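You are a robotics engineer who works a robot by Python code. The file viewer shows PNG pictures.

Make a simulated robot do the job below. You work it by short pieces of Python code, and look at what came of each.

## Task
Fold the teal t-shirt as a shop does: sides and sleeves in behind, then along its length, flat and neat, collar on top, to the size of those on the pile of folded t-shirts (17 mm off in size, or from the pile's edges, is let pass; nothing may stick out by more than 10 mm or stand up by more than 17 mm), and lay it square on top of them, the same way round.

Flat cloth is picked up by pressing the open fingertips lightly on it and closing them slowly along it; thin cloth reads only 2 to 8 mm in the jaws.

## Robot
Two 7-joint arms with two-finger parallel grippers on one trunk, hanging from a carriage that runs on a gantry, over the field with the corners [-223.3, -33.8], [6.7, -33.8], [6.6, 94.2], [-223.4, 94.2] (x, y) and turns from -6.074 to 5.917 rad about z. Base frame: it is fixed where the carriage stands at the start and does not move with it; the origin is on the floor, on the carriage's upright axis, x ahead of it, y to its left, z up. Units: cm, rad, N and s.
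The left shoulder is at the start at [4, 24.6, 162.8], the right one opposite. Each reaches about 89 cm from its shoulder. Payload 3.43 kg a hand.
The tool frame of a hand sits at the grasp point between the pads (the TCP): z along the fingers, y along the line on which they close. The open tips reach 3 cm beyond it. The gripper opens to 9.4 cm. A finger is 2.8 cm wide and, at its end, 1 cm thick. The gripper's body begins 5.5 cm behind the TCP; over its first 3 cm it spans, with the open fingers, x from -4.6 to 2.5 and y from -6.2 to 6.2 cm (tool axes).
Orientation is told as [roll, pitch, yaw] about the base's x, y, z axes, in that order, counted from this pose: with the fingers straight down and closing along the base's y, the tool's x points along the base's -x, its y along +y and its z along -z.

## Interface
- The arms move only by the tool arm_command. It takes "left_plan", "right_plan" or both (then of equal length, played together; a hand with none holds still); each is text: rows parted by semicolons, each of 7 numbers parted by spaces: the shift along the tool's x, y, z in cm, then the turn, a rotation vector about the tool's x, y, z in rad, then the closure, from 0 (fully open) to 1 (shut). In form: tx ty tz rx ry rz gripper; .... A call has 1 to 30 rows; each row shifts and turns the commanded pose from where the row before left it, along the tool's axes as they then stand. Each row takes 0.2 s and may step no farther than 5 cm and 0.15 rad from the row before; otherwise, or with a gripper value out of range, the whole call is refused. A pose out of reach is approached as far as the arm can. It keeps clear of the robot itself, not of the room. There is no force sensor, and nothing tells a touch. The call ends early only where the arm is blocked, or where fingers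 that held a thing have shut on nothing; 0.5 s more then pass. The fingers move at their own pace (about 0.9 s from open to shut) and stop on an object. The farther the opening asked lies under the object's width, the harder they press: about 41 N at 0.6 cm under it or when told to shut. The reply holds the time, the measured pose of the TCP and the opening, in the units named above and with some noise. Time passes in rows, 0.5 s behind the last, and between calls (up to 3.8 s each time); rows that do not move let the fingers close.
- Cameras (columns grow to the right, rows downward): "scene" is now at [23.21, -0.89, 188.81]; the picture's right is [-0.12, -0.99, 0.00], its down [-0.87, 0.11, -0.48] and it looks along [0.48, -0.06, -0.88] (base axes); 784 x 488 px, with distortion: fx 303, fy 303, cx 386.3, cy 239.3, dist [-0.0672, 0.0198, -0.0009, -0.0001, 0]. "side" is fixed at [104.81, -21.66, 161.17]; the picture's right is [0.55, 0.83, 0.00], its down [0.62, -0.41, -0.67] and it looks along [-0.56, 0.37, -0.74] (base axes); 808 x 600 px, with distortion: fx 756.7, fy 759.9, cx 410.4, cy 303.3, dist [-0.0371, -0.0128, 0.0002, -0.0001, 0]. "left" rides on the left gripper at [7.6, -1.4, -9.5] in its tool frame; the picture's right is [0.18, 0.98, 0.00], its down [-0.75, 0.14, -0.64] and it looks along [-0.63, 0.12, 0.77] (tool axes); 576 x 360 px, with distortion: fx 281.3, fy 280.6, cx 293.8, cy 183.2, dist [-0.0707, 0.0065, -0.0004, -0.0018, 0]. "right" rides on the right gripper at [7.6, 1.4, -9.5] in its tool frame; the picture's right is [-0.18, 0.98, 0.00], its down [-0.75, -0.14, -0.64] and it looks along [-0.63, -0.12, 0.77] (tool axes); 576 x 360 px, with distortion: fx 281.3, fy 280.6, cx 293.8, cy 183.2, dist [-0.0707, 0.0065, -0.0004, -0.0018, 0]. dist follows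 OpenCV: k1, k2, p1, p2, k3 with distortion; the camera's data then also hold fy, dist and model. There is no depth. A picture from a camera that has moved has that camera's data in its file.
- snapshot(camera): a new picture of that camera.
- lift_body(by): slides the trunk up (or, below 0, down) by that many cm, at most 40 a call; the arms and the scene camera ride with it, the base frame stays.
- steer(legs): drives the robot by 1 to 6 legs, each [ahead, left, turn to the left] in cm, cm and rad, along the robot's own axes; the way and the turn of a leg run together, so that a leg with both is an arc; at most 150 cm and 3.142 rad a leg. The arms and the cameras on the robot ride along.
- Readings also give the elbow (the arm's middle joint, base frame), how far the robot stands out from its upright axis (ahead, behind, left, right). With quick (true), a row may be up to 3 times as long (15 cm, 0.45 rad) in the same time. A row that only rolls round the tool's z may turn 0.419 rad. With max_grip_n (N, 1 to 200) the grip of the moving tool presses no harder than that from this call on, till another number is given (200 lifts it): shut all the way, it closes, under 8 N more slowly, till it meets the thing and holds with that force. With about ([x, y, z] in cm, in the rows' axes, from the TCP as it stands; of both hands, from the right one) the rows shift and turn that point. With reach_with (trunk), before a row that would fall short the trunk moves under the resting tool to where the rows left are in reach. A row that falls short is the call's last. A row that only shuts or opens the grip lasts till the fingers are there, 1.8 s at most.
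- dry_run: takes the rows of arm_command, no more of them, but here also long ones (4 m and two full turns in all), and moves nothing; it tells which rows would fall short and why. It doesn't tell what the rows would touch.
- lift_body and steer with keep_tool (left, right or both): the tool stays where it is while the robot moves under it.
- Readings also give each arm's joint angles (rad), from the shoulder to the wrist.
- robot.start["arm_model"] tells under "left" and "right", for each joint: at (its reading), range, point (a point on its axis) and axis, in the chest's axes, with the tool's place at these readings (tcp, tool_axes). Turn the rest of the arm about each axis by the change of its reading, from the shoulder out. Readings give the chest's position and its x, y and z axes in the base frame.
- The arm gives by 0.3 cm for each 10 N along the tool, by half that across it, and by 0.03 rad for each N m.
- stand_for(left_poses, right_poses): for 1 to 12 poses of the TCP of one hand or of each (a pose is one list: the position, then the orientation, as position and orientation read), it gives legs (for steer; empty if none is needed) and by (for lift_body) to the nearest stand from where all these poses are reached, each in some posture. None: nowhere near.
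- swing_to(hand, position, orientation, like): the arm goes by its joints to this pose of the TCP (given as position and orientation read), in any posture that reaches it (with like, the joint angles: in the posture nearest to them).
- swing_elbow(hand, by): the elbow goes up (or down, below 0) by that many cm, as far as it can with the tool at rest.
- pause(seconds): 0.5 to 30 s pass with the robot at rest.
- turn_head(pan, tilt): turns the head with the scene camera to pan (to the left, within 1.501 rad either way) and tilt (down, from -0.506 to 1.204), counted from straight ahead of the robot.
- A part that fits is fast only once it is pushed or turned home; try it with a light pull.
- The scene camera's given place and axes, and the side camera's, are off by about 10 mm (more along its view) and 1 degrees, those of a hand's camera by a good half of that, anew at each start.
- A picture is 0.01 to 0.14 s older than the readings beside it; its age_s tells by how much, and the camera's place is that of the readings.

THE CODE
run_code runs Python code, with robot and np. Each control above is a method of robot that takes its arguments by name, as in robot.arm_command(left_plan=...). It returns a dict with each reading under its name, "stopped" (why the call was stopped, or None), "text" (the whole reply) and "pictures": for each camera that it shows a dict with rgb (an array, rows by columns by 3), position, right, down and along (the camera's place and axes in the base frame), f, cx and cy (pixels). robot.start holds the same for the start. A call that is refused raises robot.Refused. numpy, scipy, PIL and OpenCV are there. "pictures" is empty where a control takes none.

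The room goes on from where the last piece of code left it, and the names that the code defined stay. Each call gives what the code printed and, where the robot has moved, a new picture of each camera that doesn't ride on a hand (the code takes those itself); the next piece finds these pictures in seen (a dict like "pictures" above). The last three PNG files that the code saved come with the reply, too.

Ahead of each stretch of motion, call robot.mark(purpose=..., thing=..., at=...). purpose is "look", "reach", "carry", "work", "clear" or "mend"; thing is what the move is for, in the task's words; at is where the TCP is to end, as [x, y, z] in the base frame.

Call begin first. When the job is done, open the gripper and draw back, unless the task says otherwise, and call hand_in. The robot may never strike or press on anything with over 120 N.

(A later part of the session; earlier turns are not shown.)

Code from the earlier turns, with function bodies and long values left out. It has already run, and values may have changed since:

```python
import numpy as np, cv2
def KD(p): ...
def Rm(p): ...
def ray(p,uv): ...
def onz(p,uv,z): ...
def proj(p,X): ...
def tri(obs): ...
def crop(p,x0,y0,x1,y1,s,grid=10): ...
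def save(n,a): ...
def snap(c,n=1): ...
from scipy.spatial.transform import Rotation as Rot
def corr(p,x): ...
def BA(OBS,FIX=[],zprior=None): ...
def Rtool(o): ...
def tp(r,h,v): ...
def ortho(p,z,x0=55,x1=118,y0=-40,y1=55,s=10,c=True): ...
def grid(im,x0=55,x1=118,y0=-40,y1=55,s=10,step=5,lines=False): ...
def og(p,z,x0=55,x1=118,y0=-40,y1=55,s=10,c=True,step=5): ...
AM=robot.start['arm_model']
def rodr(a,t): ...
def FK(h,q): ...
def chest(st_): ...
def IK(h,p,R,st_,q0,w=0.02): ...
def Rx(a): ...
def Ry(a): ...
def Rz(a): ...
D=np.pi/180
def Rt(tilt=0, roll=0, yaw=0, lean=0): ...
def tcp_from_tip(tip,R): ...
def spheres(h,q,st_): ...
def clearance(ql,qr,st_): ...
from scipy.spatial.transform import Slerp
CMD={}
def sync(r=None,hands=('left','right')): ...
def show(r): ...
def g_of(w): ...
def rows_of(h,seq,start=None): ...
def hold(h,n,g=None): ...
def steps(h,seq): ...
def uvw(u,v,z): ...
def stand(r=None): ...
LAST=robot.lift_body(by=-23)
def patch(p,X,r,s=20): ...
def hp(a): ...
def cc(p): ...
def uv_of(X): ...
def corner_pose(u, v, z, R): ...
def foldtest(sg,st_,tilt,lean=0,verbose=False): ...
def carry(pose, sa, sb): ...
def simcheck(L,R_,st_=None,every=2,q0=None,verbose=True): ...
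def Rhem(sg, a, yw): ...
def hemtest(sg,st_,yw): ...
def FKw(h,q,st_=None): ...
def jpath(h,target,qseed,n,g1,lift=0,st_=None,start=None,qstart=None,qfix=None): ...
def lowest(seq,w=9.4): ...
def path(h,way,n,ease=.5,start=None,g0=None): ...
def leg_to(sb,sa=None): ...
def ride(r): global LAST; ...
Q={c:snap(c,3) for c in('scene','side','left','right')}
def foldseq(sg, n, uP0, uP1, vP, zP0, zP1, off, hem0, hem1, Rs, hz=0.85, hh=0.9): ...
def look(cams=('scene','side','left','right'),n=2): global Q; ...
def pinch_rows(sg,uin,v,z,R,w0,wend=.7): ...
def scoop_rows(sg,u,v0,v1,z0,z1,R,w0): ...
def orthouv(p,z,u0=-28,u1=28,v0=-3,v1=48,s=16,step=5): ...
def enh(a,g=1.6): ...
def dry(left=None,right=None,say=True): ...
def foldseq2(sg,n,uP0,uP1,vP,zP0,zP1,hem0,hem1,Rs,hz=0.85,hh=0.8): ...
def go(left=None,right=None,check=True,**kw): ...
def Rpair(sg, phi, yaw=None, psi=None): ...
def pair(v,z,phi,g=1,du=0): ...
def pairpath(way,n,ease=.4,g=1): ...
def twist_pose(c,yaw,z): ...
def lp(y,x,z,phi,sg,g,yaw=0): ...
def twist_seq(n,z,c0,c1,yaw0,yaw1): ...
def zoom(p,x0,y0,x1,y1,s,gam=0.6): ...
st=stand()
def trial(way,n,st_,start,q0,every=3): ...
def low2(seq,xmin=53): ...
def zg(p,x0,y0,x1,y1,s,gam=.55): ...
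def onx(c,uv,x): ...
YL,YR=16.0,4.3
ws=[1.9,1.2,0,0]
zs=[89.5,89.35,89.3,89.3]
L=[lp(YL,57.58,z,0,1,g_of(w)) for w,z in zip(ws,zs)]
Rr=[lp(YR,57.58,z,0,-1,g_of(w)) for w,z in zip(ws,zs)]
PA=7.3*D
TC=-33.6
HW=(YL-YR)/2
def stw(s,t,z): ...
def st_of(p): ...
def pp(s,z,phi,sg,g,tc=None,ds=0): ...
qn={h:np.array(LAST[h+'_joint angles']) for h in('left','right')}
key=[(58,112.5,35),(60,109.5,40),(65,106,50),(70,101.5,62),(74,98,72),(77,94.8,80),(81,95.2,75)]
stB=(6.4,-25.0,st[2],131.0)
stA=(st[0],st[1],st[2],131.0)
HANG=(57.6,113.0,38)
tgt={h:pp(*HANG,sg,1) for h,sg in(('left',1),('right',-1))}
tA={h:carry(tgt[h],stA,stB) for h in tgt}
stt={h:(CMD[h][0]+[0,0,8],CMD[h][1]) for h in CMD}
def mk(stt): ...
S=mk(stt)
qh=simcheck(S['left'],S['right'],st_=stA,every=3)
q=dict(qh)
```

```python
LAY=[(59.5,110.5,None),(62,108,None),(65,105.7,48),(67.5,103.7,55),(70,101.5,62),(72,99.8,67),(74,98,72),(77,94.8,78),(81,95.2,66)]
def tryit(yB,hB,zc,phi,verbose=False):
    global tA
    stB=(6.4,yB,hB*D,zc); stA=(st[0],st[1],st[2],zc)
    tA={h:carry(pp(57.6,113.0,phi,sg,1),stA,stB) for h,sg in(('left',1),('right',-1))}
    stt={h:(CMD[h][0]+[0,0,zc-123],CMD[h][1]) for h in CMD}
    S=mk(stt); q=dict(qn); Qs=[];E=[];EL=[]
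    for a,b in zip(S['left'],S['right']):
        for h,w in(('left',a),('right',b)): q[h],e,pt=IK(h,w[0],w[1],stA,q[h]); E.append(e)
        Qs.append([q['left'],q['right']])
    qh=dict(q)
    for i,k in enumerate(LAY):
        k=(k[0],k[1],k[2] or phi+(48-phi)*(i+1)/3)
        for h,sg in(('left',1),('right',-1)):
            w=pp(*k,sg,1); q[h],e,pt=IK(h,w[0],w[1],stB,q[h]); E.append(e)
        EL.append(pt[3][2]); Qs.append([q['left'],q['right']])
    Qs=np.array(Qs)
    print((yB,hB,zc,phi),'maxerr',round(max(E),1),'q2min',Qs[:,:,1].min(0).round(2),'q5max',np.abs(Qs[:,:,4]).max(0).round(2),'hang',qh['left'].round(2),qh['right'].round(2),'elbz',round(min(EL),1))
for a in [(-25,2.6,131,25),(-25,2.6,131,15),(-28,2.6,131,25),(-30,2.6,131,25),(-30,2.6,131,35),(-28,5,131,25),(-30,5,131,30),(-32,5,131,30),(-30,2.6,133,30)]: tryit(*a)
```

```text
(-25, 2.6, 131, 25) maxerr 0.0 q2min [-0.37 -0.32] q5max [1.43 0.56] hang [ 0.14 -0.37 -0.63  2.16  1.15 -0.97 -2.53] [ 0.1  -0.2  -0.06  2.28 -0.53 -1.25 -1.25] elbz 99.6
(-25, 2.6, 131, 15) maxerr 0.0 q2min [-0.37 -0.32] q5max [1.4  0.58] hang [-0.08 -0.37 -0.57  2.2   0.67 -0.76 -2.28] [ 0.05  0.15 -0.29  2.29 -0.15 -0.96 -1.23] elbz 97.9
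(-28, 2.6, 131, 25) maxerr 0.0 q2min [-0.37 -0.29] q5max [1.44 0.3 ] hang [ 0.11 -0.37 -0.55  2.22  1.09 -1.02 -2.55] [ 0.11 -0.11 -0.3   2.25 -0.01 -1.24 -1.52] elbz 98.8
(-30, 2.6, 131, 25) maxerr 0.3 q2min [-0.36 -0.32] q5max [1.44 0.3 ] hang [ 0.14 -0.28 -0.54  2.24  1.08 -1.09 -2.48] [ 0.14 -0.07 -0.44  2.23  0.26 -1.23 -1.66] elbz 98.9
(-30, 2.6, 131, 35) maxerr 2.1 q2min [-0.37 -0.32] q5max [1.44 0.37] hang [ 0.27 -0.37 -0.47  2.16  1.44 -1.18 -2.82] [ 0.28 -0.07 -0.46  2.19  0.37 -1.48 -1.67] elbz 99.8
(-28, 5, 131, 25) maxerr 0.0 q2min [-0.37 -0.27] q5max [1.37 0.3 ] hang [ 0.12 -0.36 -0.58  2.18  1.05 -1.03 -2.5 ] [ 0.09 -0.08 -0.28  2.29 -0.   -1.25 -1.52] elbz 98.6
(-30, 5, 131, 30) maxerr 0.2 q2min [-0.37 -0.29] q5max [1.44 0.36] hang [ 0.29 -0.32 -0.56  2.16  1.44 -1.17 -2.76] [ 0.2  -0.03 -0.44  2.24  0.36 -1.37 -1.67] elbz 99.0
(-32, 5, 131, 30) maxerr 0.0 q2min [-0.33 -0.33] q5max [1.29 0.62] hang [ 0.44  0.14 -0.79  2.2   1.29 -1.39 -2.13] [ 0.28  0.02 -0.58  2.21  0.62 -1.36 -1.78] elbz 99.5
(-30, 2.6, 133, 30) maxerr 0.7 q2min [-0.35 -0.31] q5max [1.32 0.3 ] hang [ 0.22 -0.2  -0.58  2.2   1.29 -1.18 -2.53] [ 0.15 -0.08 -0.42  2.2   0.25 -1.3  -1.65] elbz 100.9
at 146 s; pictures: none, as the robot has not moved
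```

```python
def mk2(stt,tA,lead=1.0,n=14,xl=1.0):
    out={}
    for h in stt:
        (p,R),(p2,R2)=stt[h],tA[h]
        tip=p+3*R[:,2]; tip2=p2+3*R2[:,2]; t=np.arange(1,n+1)/n; t=t-.7*np.sin(2*np.pi*t)/(2*np.pi)
        f=lambda t,l: 1-(1-t)**l if l>=1 else t**(1/l)
        Rs=Slerp([0,1],Rot.from_matrix(np.array([R,R2])))(np.clip(f(t,lead),0,1)).as_matrix()
        out[h]=[(tip+(tip2-tip)*np.array([f(a,xl),f(a,xl),a])-3*Ri[:,2],Ri,1.0) for a,Ri in zip(t,Rs)]
    return out
def tryit(yB,hB,zc,phi,lead=1,xl=1,s0=57.6):
    stB=(6.4,yB,hB*D,zc); stA=(st[0],st[1],st[2],zc)
    tA={h:carry(pp(s0,113.0,phi,sg,1),stA,stB) for h,sg in(('left',1),('right',-1))}
    stt={h:(CMD[h][0]+[0,0,zc-123],CMD[h][1]) for h in CMD}
    S=mk2(stt,tA,lead,xl=xl); q=dict(qn); Qs=[];E=[];EL=[]
    for a,b in zip(S['left'],S['right']):
        for h,w in(('left',a),('right',b)): q[h],e,pt=IK(h,w[0],w[1],stA,q[h]); E.append(e)
        Qs.append([q['left'],q['right']])
    qh=dict(q)
    for i,k in enumerate(LAY):
        k=(k[0],k[1],k[2] or phi+(48-phi)*(i+1)/3)
        for h,sg in(('left',1),('right',-1)):
            w=pp(*k,sg,1); q[h],e,pt=IK(h,w[0],w[1],stB,q[h]); E.append(e)
        EL.append(pt[3][2]); Qs.append([q['left'],q['right']])
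    Qs=np.array(Qs)
    print((yB,hB,zc,phi,lead,xl),'err',round(max(E),1),'q2min',Qs[:,:,1].min(0).round(2),'q5max',np.abs(Qs[:,:,4]).max(0).round(2),'hang',qh['left'].round(2),qh['right'].round(2),'elbz',round(min(EL),1))
for yB,hB in [(-25,2.6),(-28,5),(-30,5),(-31,7.3),(-33,7.3)]:
    for lead,xl in [(2.5,1),(2.5,3),(.5,3),(1,3)]: tryit(yB,hB,131,35,lead,xl)
```

```text
(-25, 2.6, 131, 35, 2.5, 1) err 2.1 q2min [-0.37 -0.37] q5max [1.44 0.35] hang [ 0.28 -0.37 -0.6   2.09  1.44 -1.11 -2.69] [ 0.18 -0.37 -0.04  2.25 -0.34 -1.52 -1.5 ] elbz 100.7
(-25, 2.6, 131, 35, 2.5, 3) err 2.1 q2min [-0.37 -0.37] q5max [1.44 0.45] hang [ 0.28 -0.37 -0.6   2.09  1.44 -1.11 -2.69] [ 0.18 -0.37 -0.03  2.25 -0.37 -1.52 -1.49] elbz 100.7
(-25, 2.6, 131, 35, 0.5, 3) err 2.1 q2min [-0.37 -0.35] q5max [1.44 0.3 ] hang [ 0.28 -0.37 -0.6   2.09  1.44 -1.11 -2.69] [ 0.17 -0.35 -0.07  2.25 -0.25 -1.52 -1.56] elbz 100.5
(-25, 2.6, 131, 35, 1, 3) err 2.1 q2min [-0.37 -0.36] q5max [1.44 0.34] hang [ 0.28 -0.37 -0.6   2.09  1.44 -1.11 -2.69] [ 0.18 -0.36 -0.04  2.25 -0.33 -1.52 -1.51] elbz 100.7
(-28, 5, 131, 35, 2.5, 1) err 1.8 q2min [-0.37 -0.27] q5max [1.44 0.3 ] hang [ 0.3  -0.37 -0.56  2.1   1.44 -1.17 -2.74] [ 0.2  -0.14 -0.26  2.25  0.05 -1.5  -1.55] elbz 99.4
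(-28, 5, 131, 35, 2.5, 3) err 1.8 q2min [-0.37 -0.27] q5max [1.44 0.29] hang [ 0.3  -0.37 -0.56  2.1   1.44 -1.17 -2.74] [ 0.19 -0.16 -0.23  2.25 -0.04 -1.5  -1.5 ] elbz 99.4
(-28, 5, 131, 35, 0.5, 3) err 1.8 q2min [-0.37 -0.27] q5max [1.44 0.3 ] hang [ 0.3  -0.37 -0.56  2.1   1.44 -1.17 -2.74] [ 0.2  -0.13 -0.29  2.25  0.14 -1.5  -1.61] elbz 99.4
(-28, 5, 131, 35, 1, 3) err 1.8 q2min [-0.37 -0.27] q5max [1.44 0.3 ] hang [ 0.3  -0.37 -0.56  2.1   1.44 -1.17 -2.74] [ 0.2  -0.14 -0.26  2.25  0.07 -1.5  -1.57] elbz 99.4
(-30, 5, 131, 35, 2.5, 1) err 1.8 q2min [-0.37 -0.28] q5max [1.44 0.3 ] hang [ 0.29 -0.37 -0.51  2.13  1.44 -1.2  -2.79] [ 0.25 -0.04 -0.4   2.22  0.23 -1.49 -1.55] elbz 99.4
(-30, 5, 131, 35, 2.5, 3) err 0.0 q2min [-0.34 -0.28] q5max [1.22 0.3 ] hang [ 0.63  0.28 -0.97  2.16  1.21 -1.57 -1.78] [ 0.25 -0.05 -0.39  2.22  0.22 -1.49 -1.54] elbz 99.4
(-30, 5, 131, 35, 0.5, 3) err 0.0 q2min [-0.34 -0.3 ] q5max [1.24 0.45] hang [ 0.64  0.28 -0.98  2.16  1.23 -1.57 -1.79] [ 0.28 -0.02 -0.46  2.22  0.45 -1.5  -1.7 ] elbz 99.5
(-30, 5, 131, 35, 1, 3) err 0.0 q2min [-0.35 -0.29] q5max [1.26 0.37] hang [ 0.65  0.28 -0.99  2.16  1.26 -1.57 -1.8 ] [ 0.27 -0.03 -0.44  2.22  0.37 -1.49 -1.65] elbz 99.5
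(-31, 7.3, 131, 35, 2.5, 1) err 0.0 q2min [-0.36 -0.27] q5max [1.15 0.42] hang [ 0.56  0.19 -0.87  2.14  1.15 -1.54 -1.87] [ 0.28  0.05 -0.47  2.24  0.42 -1.5  -1.6 ] elbz 99.4
(-31, 7.3, 131, 35, 2.5, 3) err 0.0 q2min [-0.35 -0.27] q5max [0.97 0.34] hang [ 0.51  0.18 -0.82  2.16  0.97 -1.52 -1.75] [ 0.27  0.04 -0.45  2.24  0.34 -1.5  -1.55] elbz 99.3
(-31, 7.3, 131, 35, 0.5, 3) err 0.0 q2min [-0.36 -0.28] q5max [1.07 0.53] hang [ 0.54  0.18 -0.85  2.15  1.07 -1.53 -1.82] [ 0.3   0.07 -0.51  2.23  0.53 -1.5  -1.67] elbz 99.5
(-31, 7.3, 131, 35, 1, 3) err 0.0 q2min [-0.36 -0.27] q5max [1.06 0.47] hang [ 0.53  0.18 -0.85  2.15  1.06 -1.53 -1.81] [ 0.29  0.06 -0.49  2.24  0.47 -1.5  -1.63] elbz 99.4
(-33, 7.3, 131, 35, 2.5, 1) err 0.0 q2min [-0.32 -0.3 ] q5max [0.9 0.6] hang [ 0.43  0.14 -0.7   2.18  0.9  -1.51 -1.81] [ 0.37  0.11 -0.61  2.2   0.6  -1.5  -1.62] elbz 100.0
(-33, 7.3, 131, 35, 2.5, 3) err 0.0 q2min [-0.31 -0.3 ] q5max [0.66 0.59] hang [ 0.38  0.12 -0.63  2.2   0.66 -1.5  -1.65] [ 0.36  0.11 -0.61  2.2   0.59 -1.5  -1.61] elbz 100.0
(-33, 7.3, 131, 35, 0.5, 3) err 0.0 q2min [-0.31 -0.32] q5max [0.68 0.84] hang [ 0.38  0.12 -0.64  2.2   0.68 -1.5  -1.67] [ 0.41  0.13 -0.68  2.19  0.84 -1.51 -1.78] elbz 100.4
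(-33, 7.3, 131, 35, 1, 3) err 0.0 q2min [-0.31 -0.31] q5max [0.68 0.77] hang [ 0.38  0.12 -0.64  2.2   0.68 -1.5  -1.67] [ 0.4   0.13 -0.66  2.19  0.77 -1.51 -1.73] elbz 100.3
at 146 s; pictures: none, as the robot has not moved
```

```python
p=robot.start['pictures']['scene']; p=dict(p); p['cam']='scene'
save('b.png',cv2.resize(p['rgb'],None,fx=1.6,fy=1.6,interpolation=cv2.INTER_CUBIC))
save('c.png',og(Q['scene'],88.5,-10,70,-100,0,10,step=10))
```

```text
at 146 s; pictures: b.png, c.png
```

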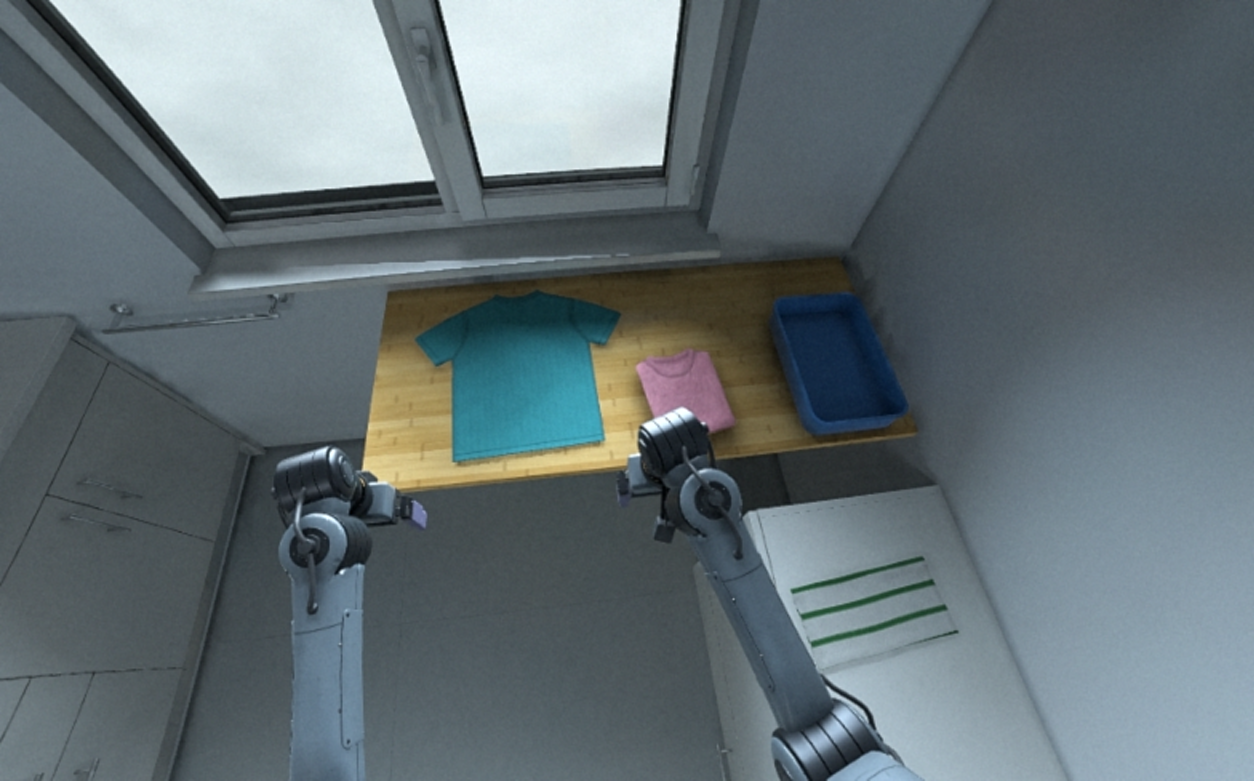

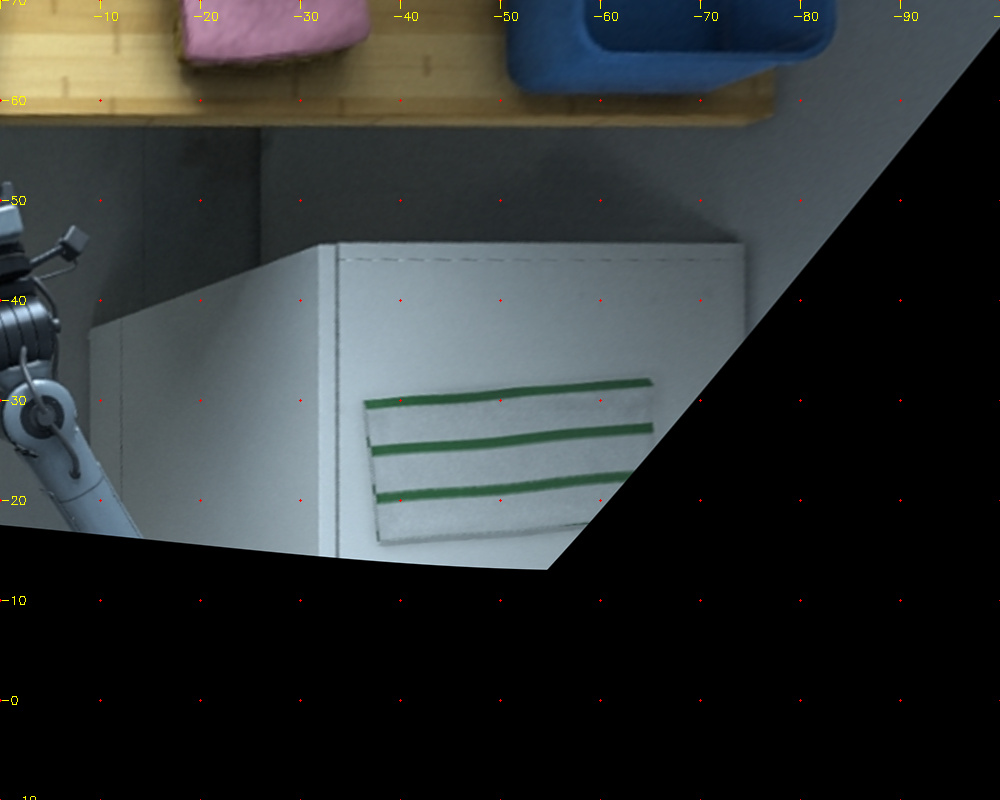

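```python
stB=(6.4,-32.7,7.3*D,131.0)
HANG=(57.6,113.0,35)
robot.mark(purpose='carry',thing='folded teal t-shirt',at=[float(v) for v in pp(*HANG,1,1)[0]])
c0={h:CMD[h] for h in CMD}; z0=stand()[3]
ride(robot.lift_body(by=8.0))
stA=stand()
tA={h:carry(pp(*HANG,sg,1),stA,(stB[0],stB[1],stB[2],stA[3])) for h,sg in(('left',1),('right',-1))}
S=mk2({h:CMD[h] for h in CMD},tA,lead=2,xl=2.5,n=14)
print(steps('left',S['left']),steps('right',S['right']))
qh=simcheck(S['left'],S['right'],every=4)
go(S['left'],S['right'])
look(n=2)
save('b.png',zg(Q['scene'],290,170,450,330,6,gam=.8))
```

```text
t 147.3 stopped None base [6.27, 9.95, 0.046] chest [6.28, 10.19, 131.09]
  left [54.61, 16.75, 97.16] [1.567, 0.002, -1.812] w 0.7 q [-0.29, 0.016, -0.442, 1.915, 0.143, -0.061, -1.691] elb [2.2, 33.8, 97.8]
  right [54.63, 3.49, 97.21] [-1.569, -0.003, 1.817] w 0.81 q [-0.298, 0.138, -0.482, 1.965, 0.298, -0.059, -1.604] elb [4.3, -17.8, 98.0]
(np.float64(2.21), 0.091) (np.float64(2.22), 0.091)
0 [-0.29  0.01 -0.44  1.94  0.14 -0.12 -1.69] 0.0 [-0.29  0.13 -0.48  1.99  0.3  -0.12 -1.61] 0.0 cl 7.2 elb [ 2. 34. 98.] [  5. -18.  98.]
4 [-0.2  -0.07 -0.41  2.1   0.19 -0.63 -1.71] 0.0 [-0.17  0.06 -0.46  2.13  0.29 -0.64 -1.64] 0.0 cl 7.1 elb [ 6. 31. 97.] [  8. -15.  97.]
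8 [ 0.19  0.   -0.57  2.17  0.65 -1.29 -1.82] 0.0 [ 0.18  0.04 -0.54  2.19  0.54 -1.3  -1.7 ] 0.0 cl 7.1 elb [18. 34. 98.] [ 20. -14.  98.]
12 [ 0.39  0.13 -0.66  2.19  0.73 -1.49 -1.69] 0.0 [ 0.34  0.1  -0.59  2.2   0.58 -1.49 -1.63] 0.0 cl 7.1 elb [ 24.  38. 101.] [ 25. -15. 100.]
13 [ 0.4   0.13 -0.67  2.19  0.73 -1.5  -1.68] 0.0 [ 0.35  0.1  -0.59  2.21  0.58 -1.5  -1.62] 0.0 cl 7.1 elb [ 24.  38. 101.] [ 26. -15. 100.]
min clearance 7.1
t 151.1 stopped None base [6.26, 9.95, 0.046] chest [6.28, 10.19, 131.03]
  left [58.9, 18.92, 114.75] [0.976, -0.143, -1.73] w 0.68 q [0.431, 0.136, -0.705, 2.185, 0.902, -1.511, -1.812] elb [25.3, 38.3, 101.3]
  right [59.51, 5.76, 114.78] [-0.977, -0.133, 1.813] w 0.78 q [0.4, 0.147, -0.661, 2.201, 0.73, -1.508, -1.682] elb [27.0, -16.5, 100.9]
  err left [-0.06  0.09  0.08] 0.005
  err right [-0.05  0.07  0.11] 0.009
at 152 s; pictures: scene, side, a.png, b.png
```

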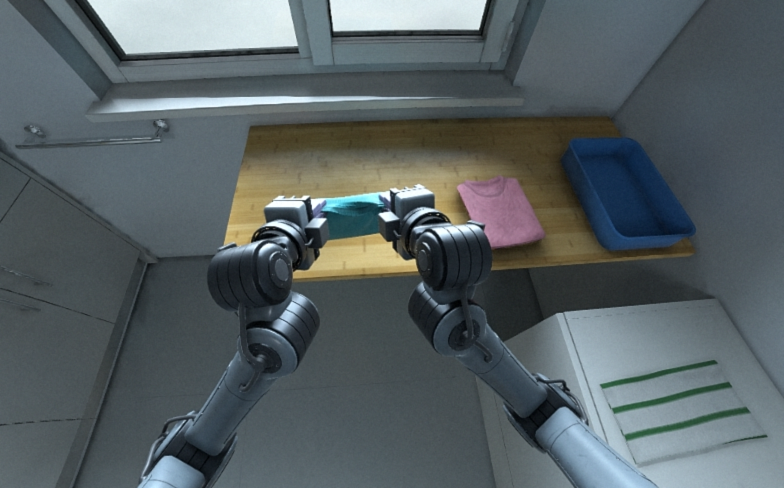

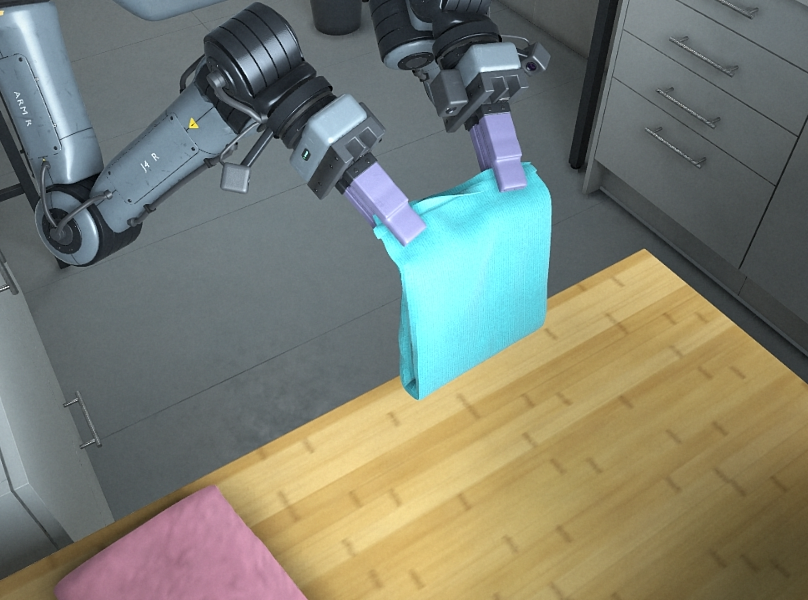

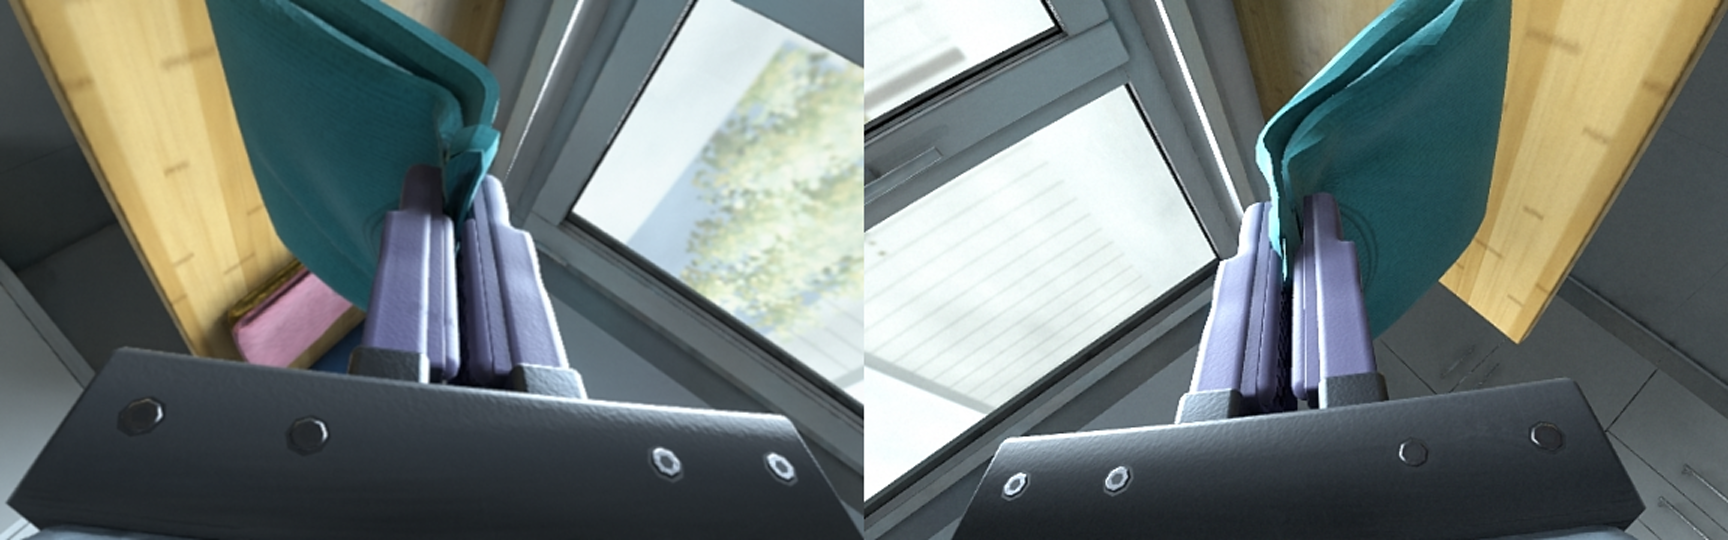

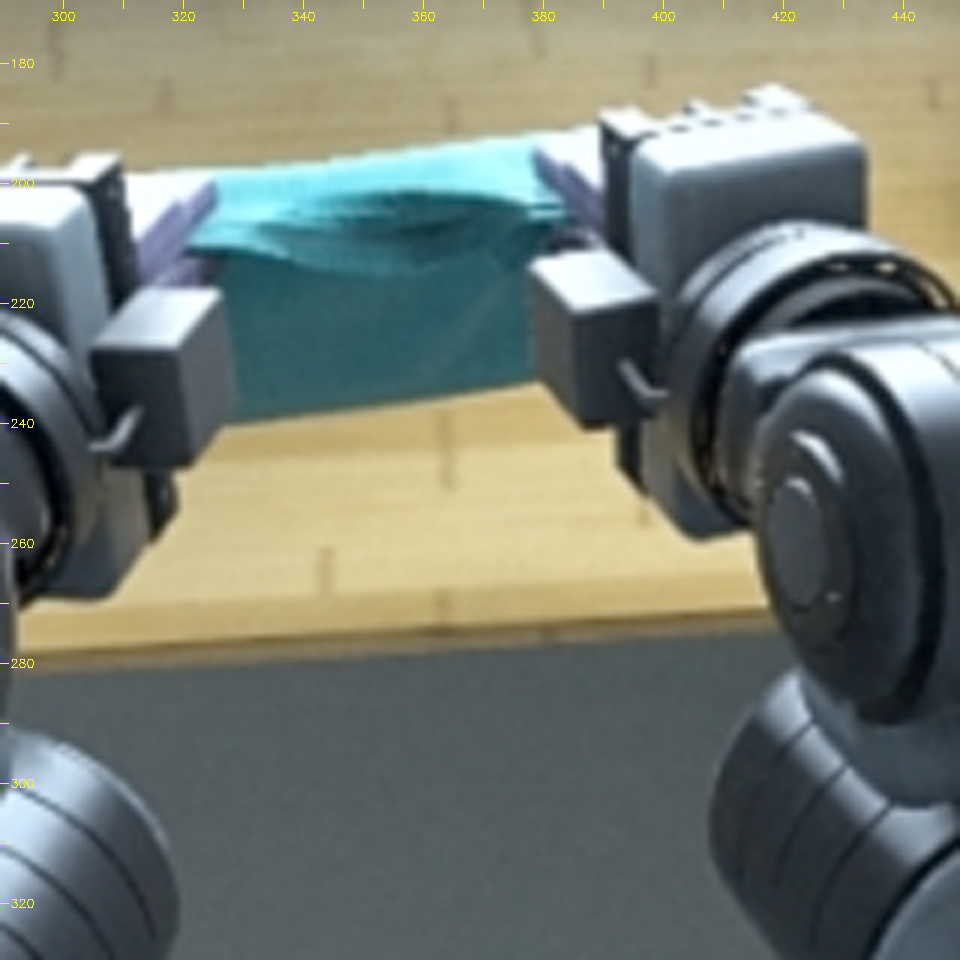

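```python
look(n=3)
save('b.png',zg(Q['side'],360,150,570,410,5,gam=1.2))
save('c.png',np.hstack([zg(Q['left'],120,0,340,240,3.5),zg(Q['right'],240,0,460,240,3.5)]))
for h in('left','right'): print(h,tp(LAST,h,(0,0,3)))
```

```text
left [ 61.31538579  18.28954375 113.08613811]
right [ 61.87050622   6.57245137 113.11628934]
at 152 s; pictures: a.png, b.png, c.png
```

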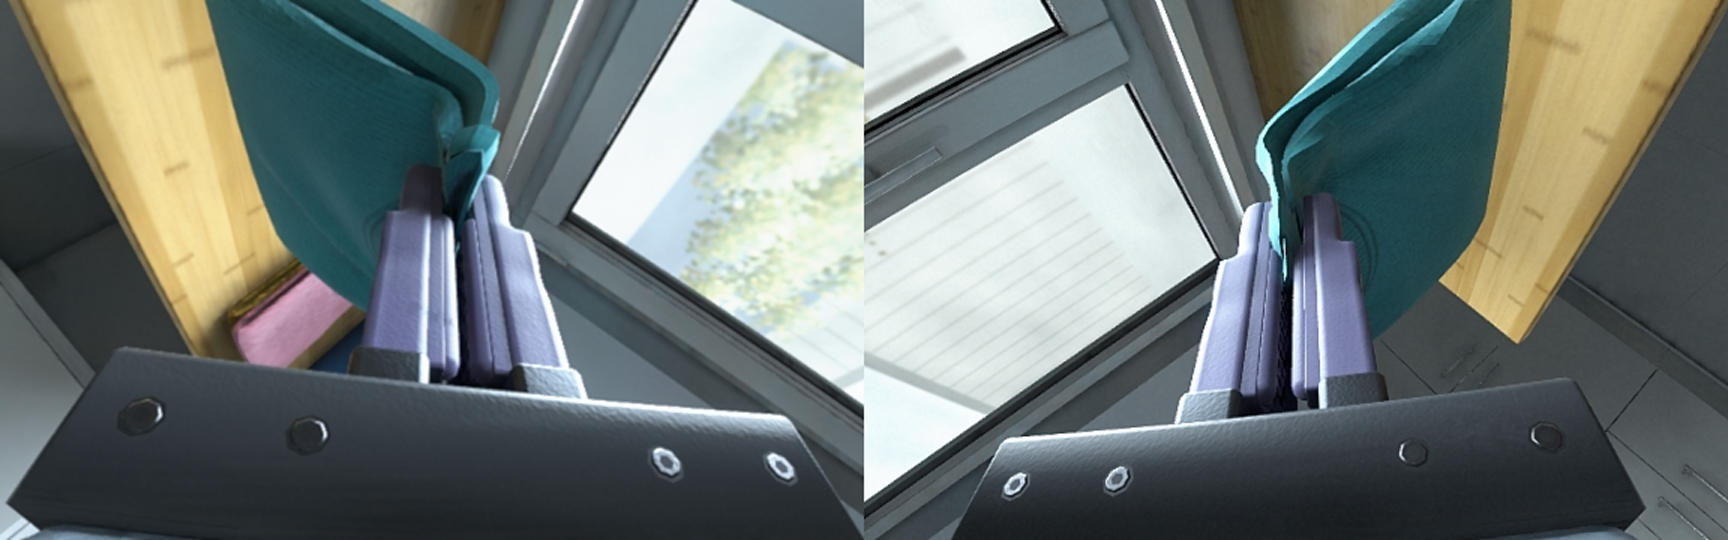

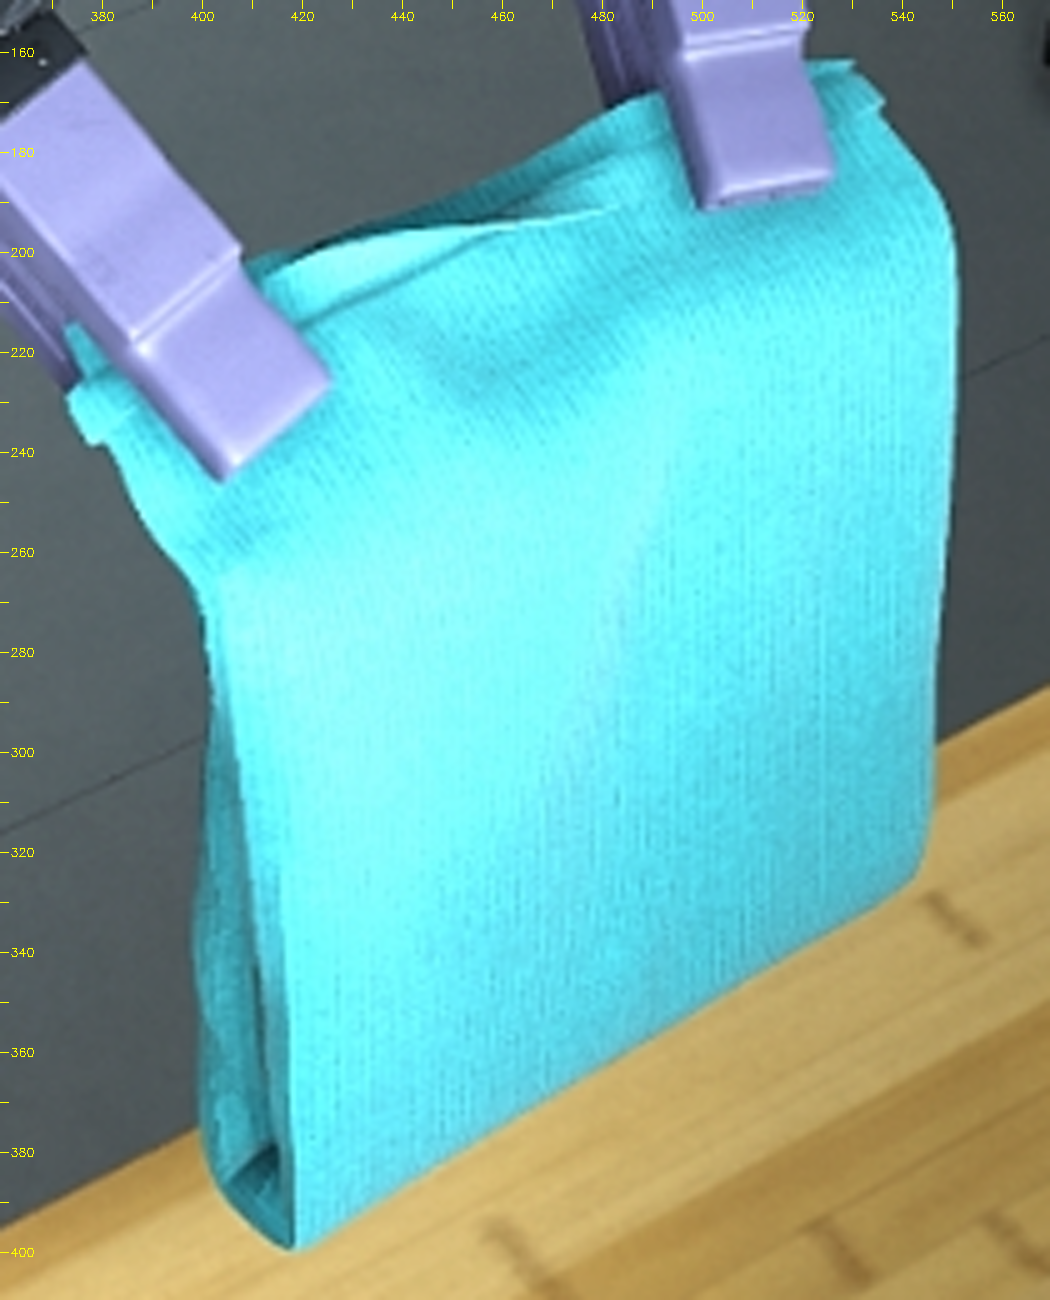

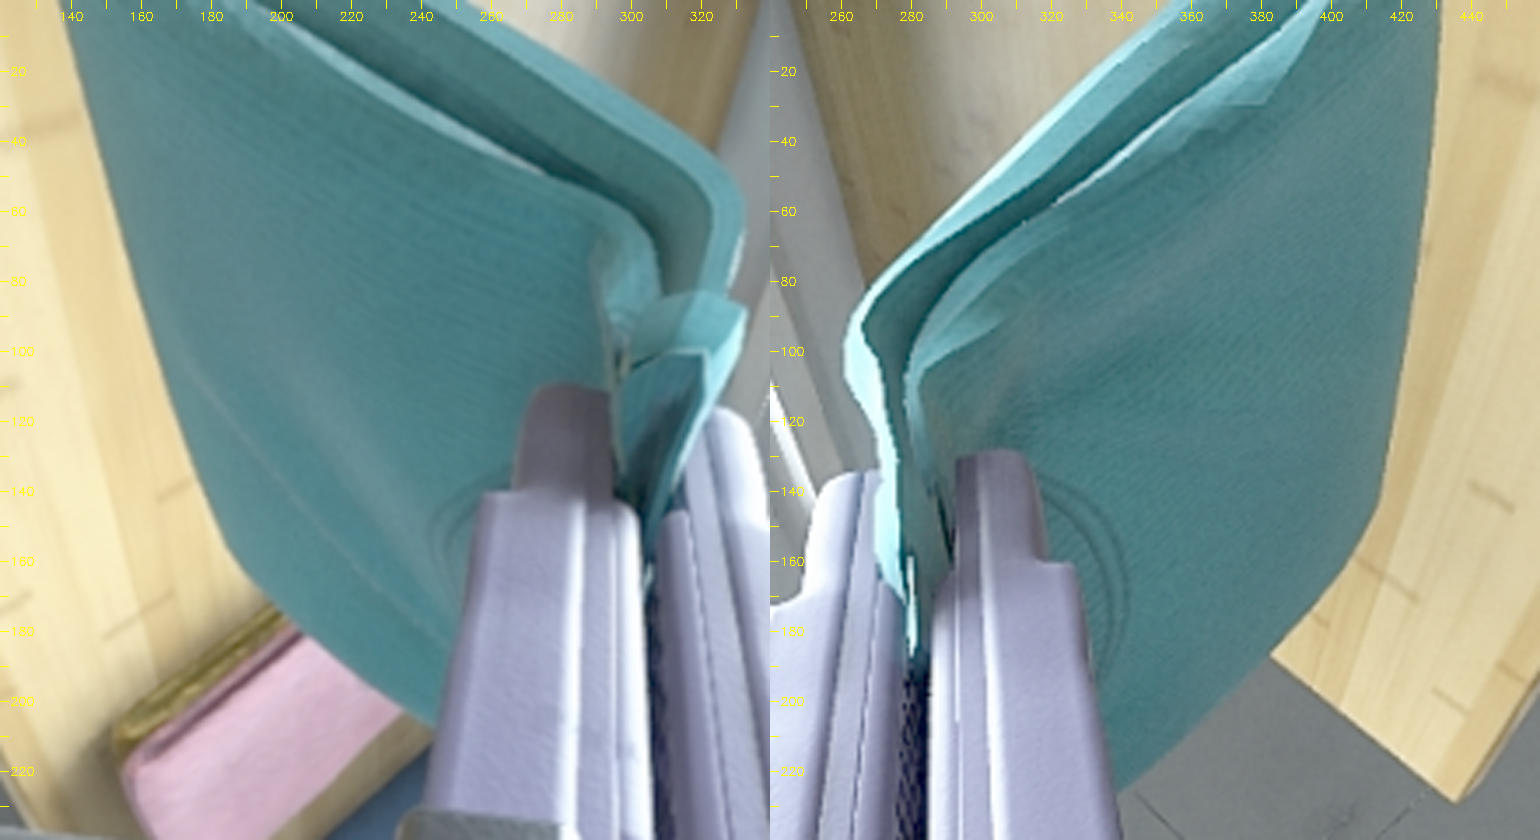

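```python
cl,cr,cs,cq=cc(Q['left']),cc(Q['right']),cc(Q['side']),cc(Q['scene'])
def ony(c,uv,y):
    p1=onz(c,[uv],80)[0]; o=np.array(c['position']); d=p1-o; return (o+d*(y-o[1])/d[1]).round(2)
print('right bottom',tri([(cl,(185,158)),(cs,(407,393))]))
print('left bottom',tri([(cr,(413,145)),(cs,(536,318))]))
for uv in [(418,399),(410,395),(402,386),(399,360),(418,370),(401,275)]: print(uv,[ony(cs,uv,y) for y in(3.4,4.0)])
for uv in [(543,324),(547,300),(551,205)]: print(uv,[ony(cs,uv,y) for y in(20.8,21.4)])
print('scene bottom line',[onz(cq,[(330,240),(376,234)],z).round(2) for z in(95,96)])
```

```text
right bottom (array([65.98102836,  2.24062644, 97.80699438]), [array([ 3.8, -8.4]), array([-9.5, -4.5])])
left bottom (array([64.55103997, 22.01238117, 95.39721156]), [array([ 0.7, -2.4]), array([ 1. , -2.4])])
(418, 399) [array([68.02,  3.4 , 97.53]), array([67.14,  4.  , 96.  ])]
(410, 395) [array([66.54,  3.4 , 96.46]), array([65.62,  4.  , 94.9 ])]
(402, 386) [array([65.  ,  3.4 , 96.23]), array([64.05,  4.  , 94.67])]
(399, 360) [array([ 64.47,   3.4 , 100.05]), array([63.5 ,  4.  , 98.58])]
(418, 370) [array([ 67.92,   3.4 , 102.24]), array([ 67.03,   4.  , 100.82])]
(401, 275) [array([ 64.97,   3.4 , 112.74]), array([ 64.01,   4.  , 111.58])]
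(543, 324) [array([66.78, 20.8 , 96.89]), array([66.24, 21.4 , 95.98])]
(547, 300) [array([ 66.65,  20.8 , 100.71]), array([66.11, 21.4 , 99.85])]
(551, 205) [array([ 64.72,  20.8 , 112.57]), array([ 64.15,  21.4 , 111.89])]
scene bottom line [array([[64.77, 18.89, 95.  ],
       [65.69,  8.25, 95.  ]]), array([[64.2 , 18.74, 96.  ],
       [65.1 ,  8.27, 96.  ]])]
at 152 s; pictures: none, as the robot has not moved
```

```python
leg=leg_to(stB); print(leg)
robot.mark(purpose='carry',thing='folded teal t-shirt',at=[float(v) for v in pp(*HANG,1,1)[0]])
r=robot.steer(legs=[leg]); print(r['text'][:200]); ride(r)
look(n=3)
for h in('left','right'): print(h,st_of(tp(LAST,h,(0,0,3))).round(2))
def ost(p,z,s0=52,s1=86,t0=-48,t1=-18,s=25,step=2):
    c=cc(p); S_,T_=np.meshgrid(s1-(np.arange(int((s1-s0)*s))+.5)/s,t1-(np.arange(int((t1-t0)*s))+.5)/s,indexing='ij')
    P=np.stack([np.cos(PA)*S_-np.sin(PA)*T_,np.sin(PA)*S_+np.cos(PA)*T_,np.full_like(S_,z)],-1).reshape(-1,3)
    uv=np.array(proj(c,P)).reshape(S_.shape+(2,)).astype(np.float32)
    im=cv2.remap(p['rgb'],uv[...,0],uv[...,1],cv2.INTER_CUBIC).copy()
    for a in np.arange(np.ceil(s0/step)*step,s1,step):
        cv2.putText(im,'%g'%a,(0,int((s1-a)*s)+4),0,.4,(255,255,0),1)
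        for b in np.arange(np.ceil(t0/step)*step,t1,step): cv2.circle(im,(int((t1-b)*s),int((s1-a)*s)),1,(255,0,0),-1)
    for b in np.arange(np.ceil(t0/step)*step,t1,step): cv2.putText(im,'%g'%b,(int((t1-b)*s)-12,12),0,.4,(255,255,0),1)
    return im
save('b.png',np.hstack([ost(Q['scene'],91.4),ost(Q['side'],91.4)]))
```

```text
[-3.589433571701391, -42.75167749824943, 0.0816951599424681]
t: 154.8
left_position: [58.11, -20.72, 114.76]
left_orientation: [0.976, -0.141, -1.655]
left_grip_width: 0.68
left_joint angles: [0.431, 0.134, -0.705, 2.185, 0.902, -1.511, -1.813]
left_elbow: [23.
t 154.8 stopped None base [6.25, -33.58, 0.116] chest [6.3, -33.38, 131.03]
  left [58.11, -20.72, 114.76] [0.976, -0.141, -1.655] w 0.68 q [0.431, 0.134, -0.705, 2.185, 0.902, -1.511, -1.813] elb [23.2, -4.0, 101.3]
  right [59.69, -33.79, 114.77] [-0.979, -0.133, 1.887] w 0.78 q [0.4, 0.147, -0.661, 2.201, 0.73, -1.506, -1.681] elb [28.9, -58.5, 100.9]
left [ 57.39 -28.69 113.1 ]
right [ 57.32 -40.42 113.11]
at 155 s; pictures: scene, side, a.png, b.png
```

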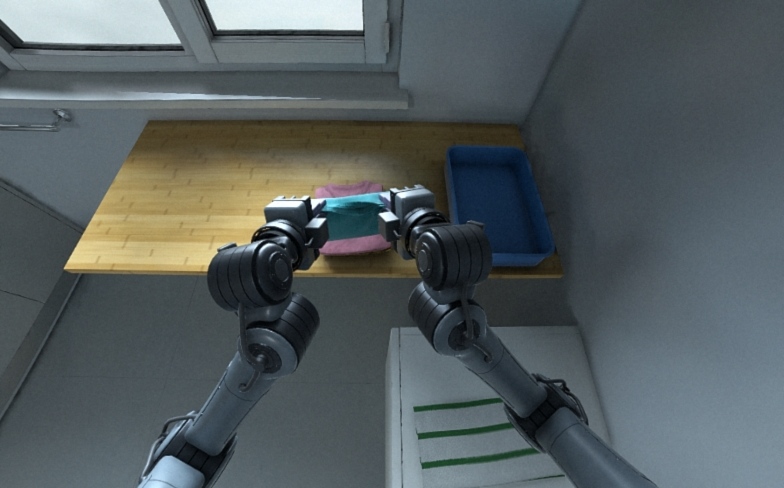

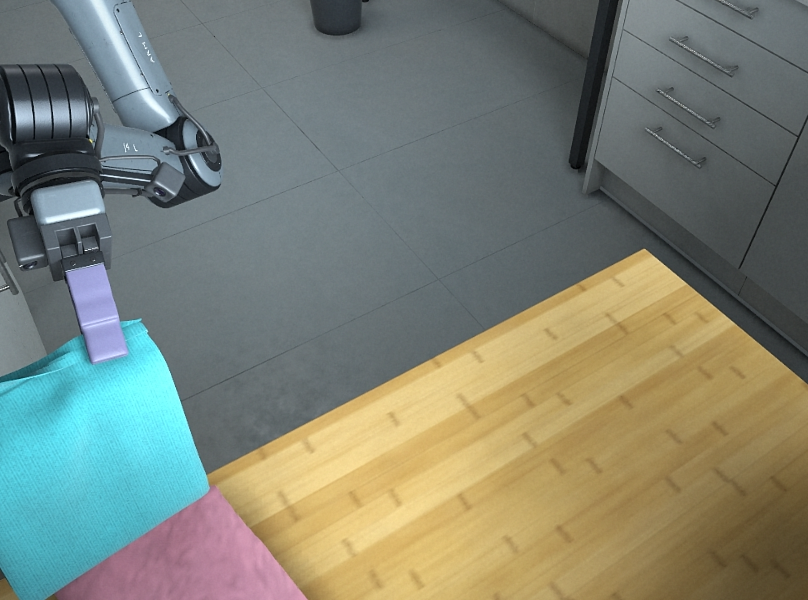

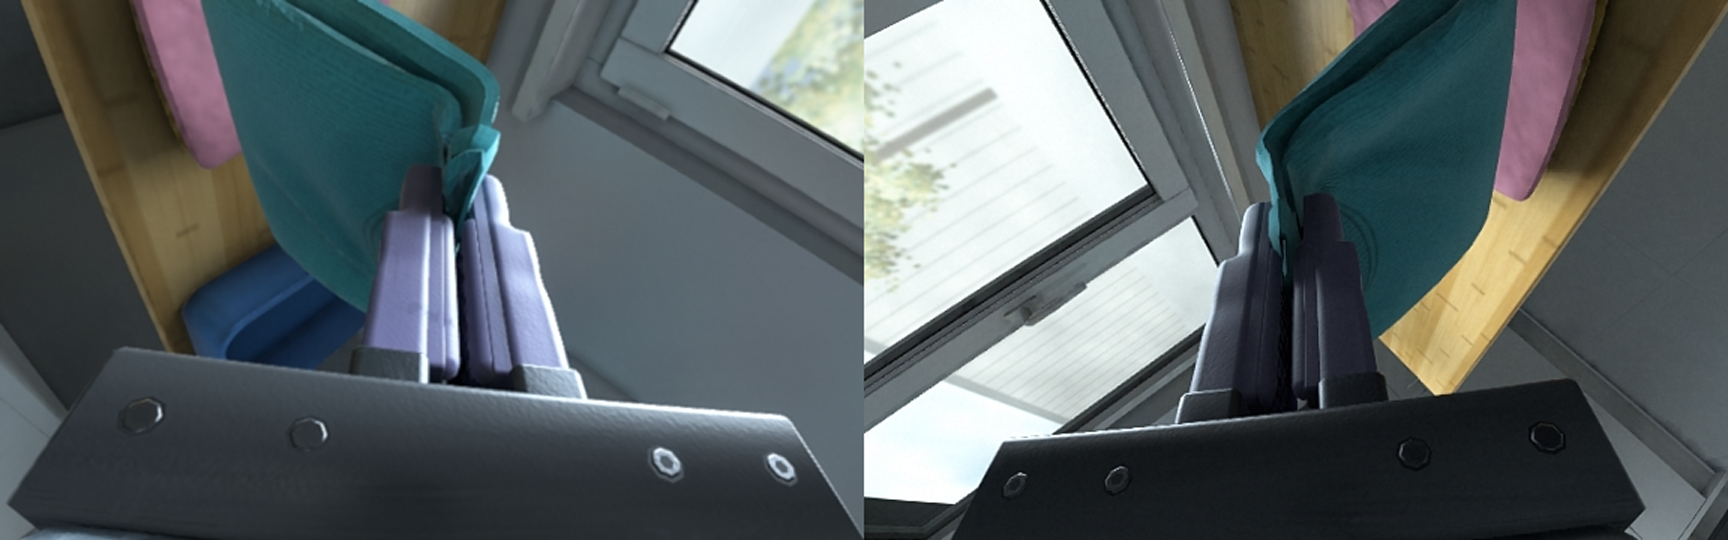

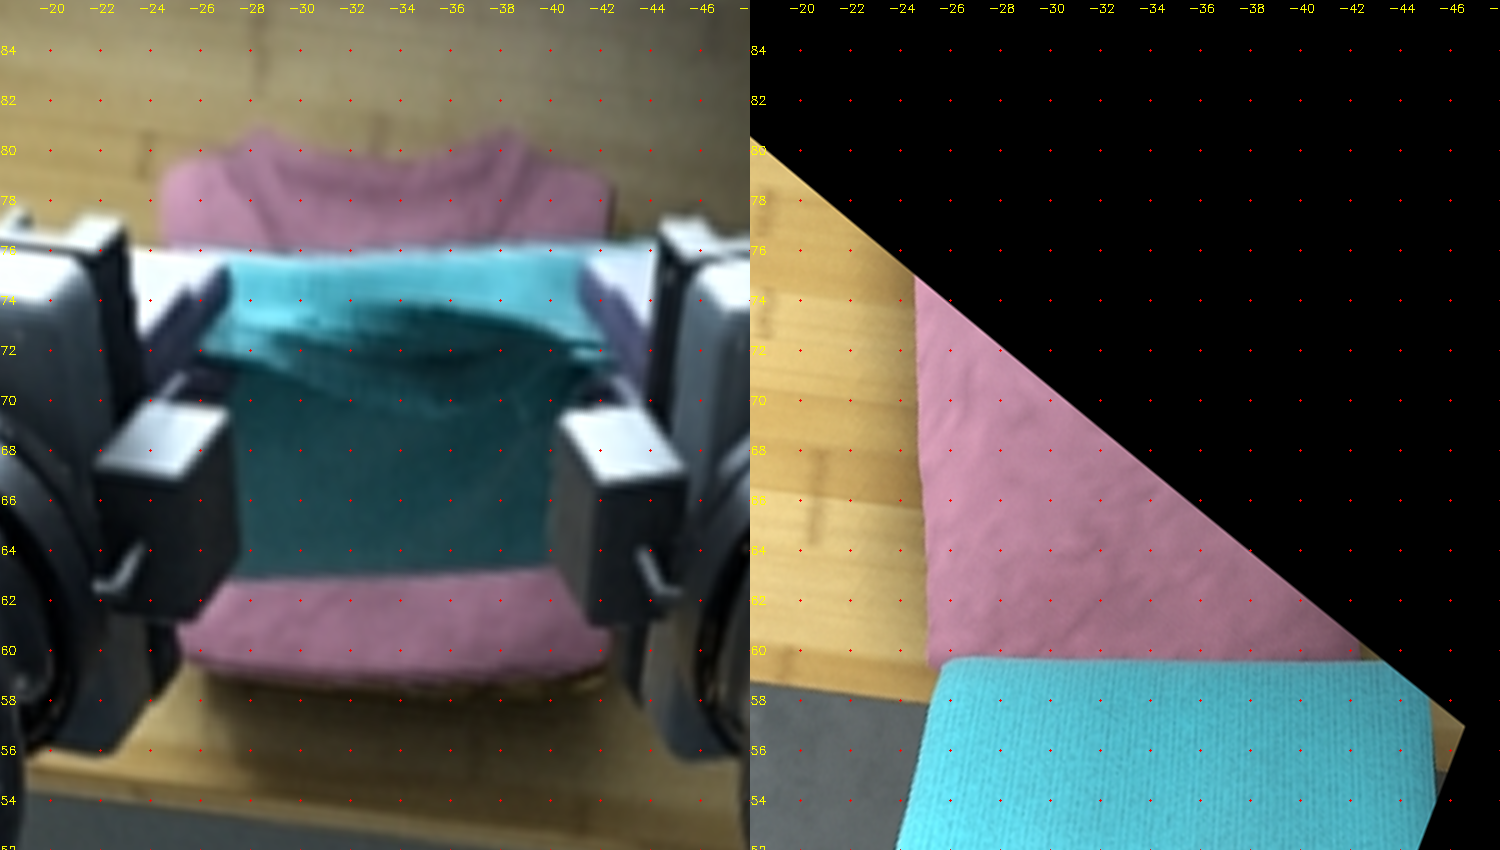

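```python
save('b.png',zg(Q['side'],0,300,260,600,4.5,gam=1.1))
cl,cr,cs,cq=cc(Q['left']),cc(Q['right']),cc(Q['side']),cc(Q['scene'])
for uv in [(208,490),(205,478),(20,599),(0,552),(150,335)]: print(uv,[st_of(onz(cs,[uv],z)[0]).round(2) for z in((95.5,96.5,98) if uv[1]>400 else (111,112.5,114))])
print(st_of(tri([(cr,(413,145)),(cs,(208,490))])[0]), st_of(tri([(cl,(185,158)),(cs,(18,597))])[0]))
print('pile near-left',st_of(tri([(cr,(440,133)),(cs,(216,487))])[0]),'near right',st_of(onz(cl,[(138,112)],91.2)[0]),'near left',st_of(onz(cr,[(440,133)],91.2)[0]))
```

```text
(208, 490) [array([ 61.95, -26.43,  95.5 ]), array([ 62.55, -26.56,  96.5 ]), array([ 63.44, -26.74,  98.  ])]
(205, 478) [array([ 60.65, -26.01,  95.5 ]), array([ 61.27, -26.14,  96.5 ]), array([ 62.19, -26.33,  98.  ])]
(20, 599) [array([ 60.64, -44.46,  95.5 ]), array([ 61.26, -44.31,  96.5 ]), array([ 62.18, -44.07,  98.  ])]
(0, 552) [array([ 55.32, -44.23,  95.5 ]), array([ 56.02, -44.08,  96.5 ]), array([ 57.07, -43.85,  98.  ])]
(150, 335) [array([ 55.26, -24.74, 111.  ]), array([ 56.64, -25.03, 112.5 ]), array([ 58.02, -25.32, 114.  ])]
[ 61.14912928 -25.8037963   95.41359069] [ 60.87093166 -44.84630108  97.71687482]
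pile near-left [ 59.80414882 -25.06166413  91.75565083] near right [ 59.83395157 -42.78091939  91.2       ] near left [ 59.99059464 -24.31172233  91.2       ]
at 155 s; pictures: b.png
```

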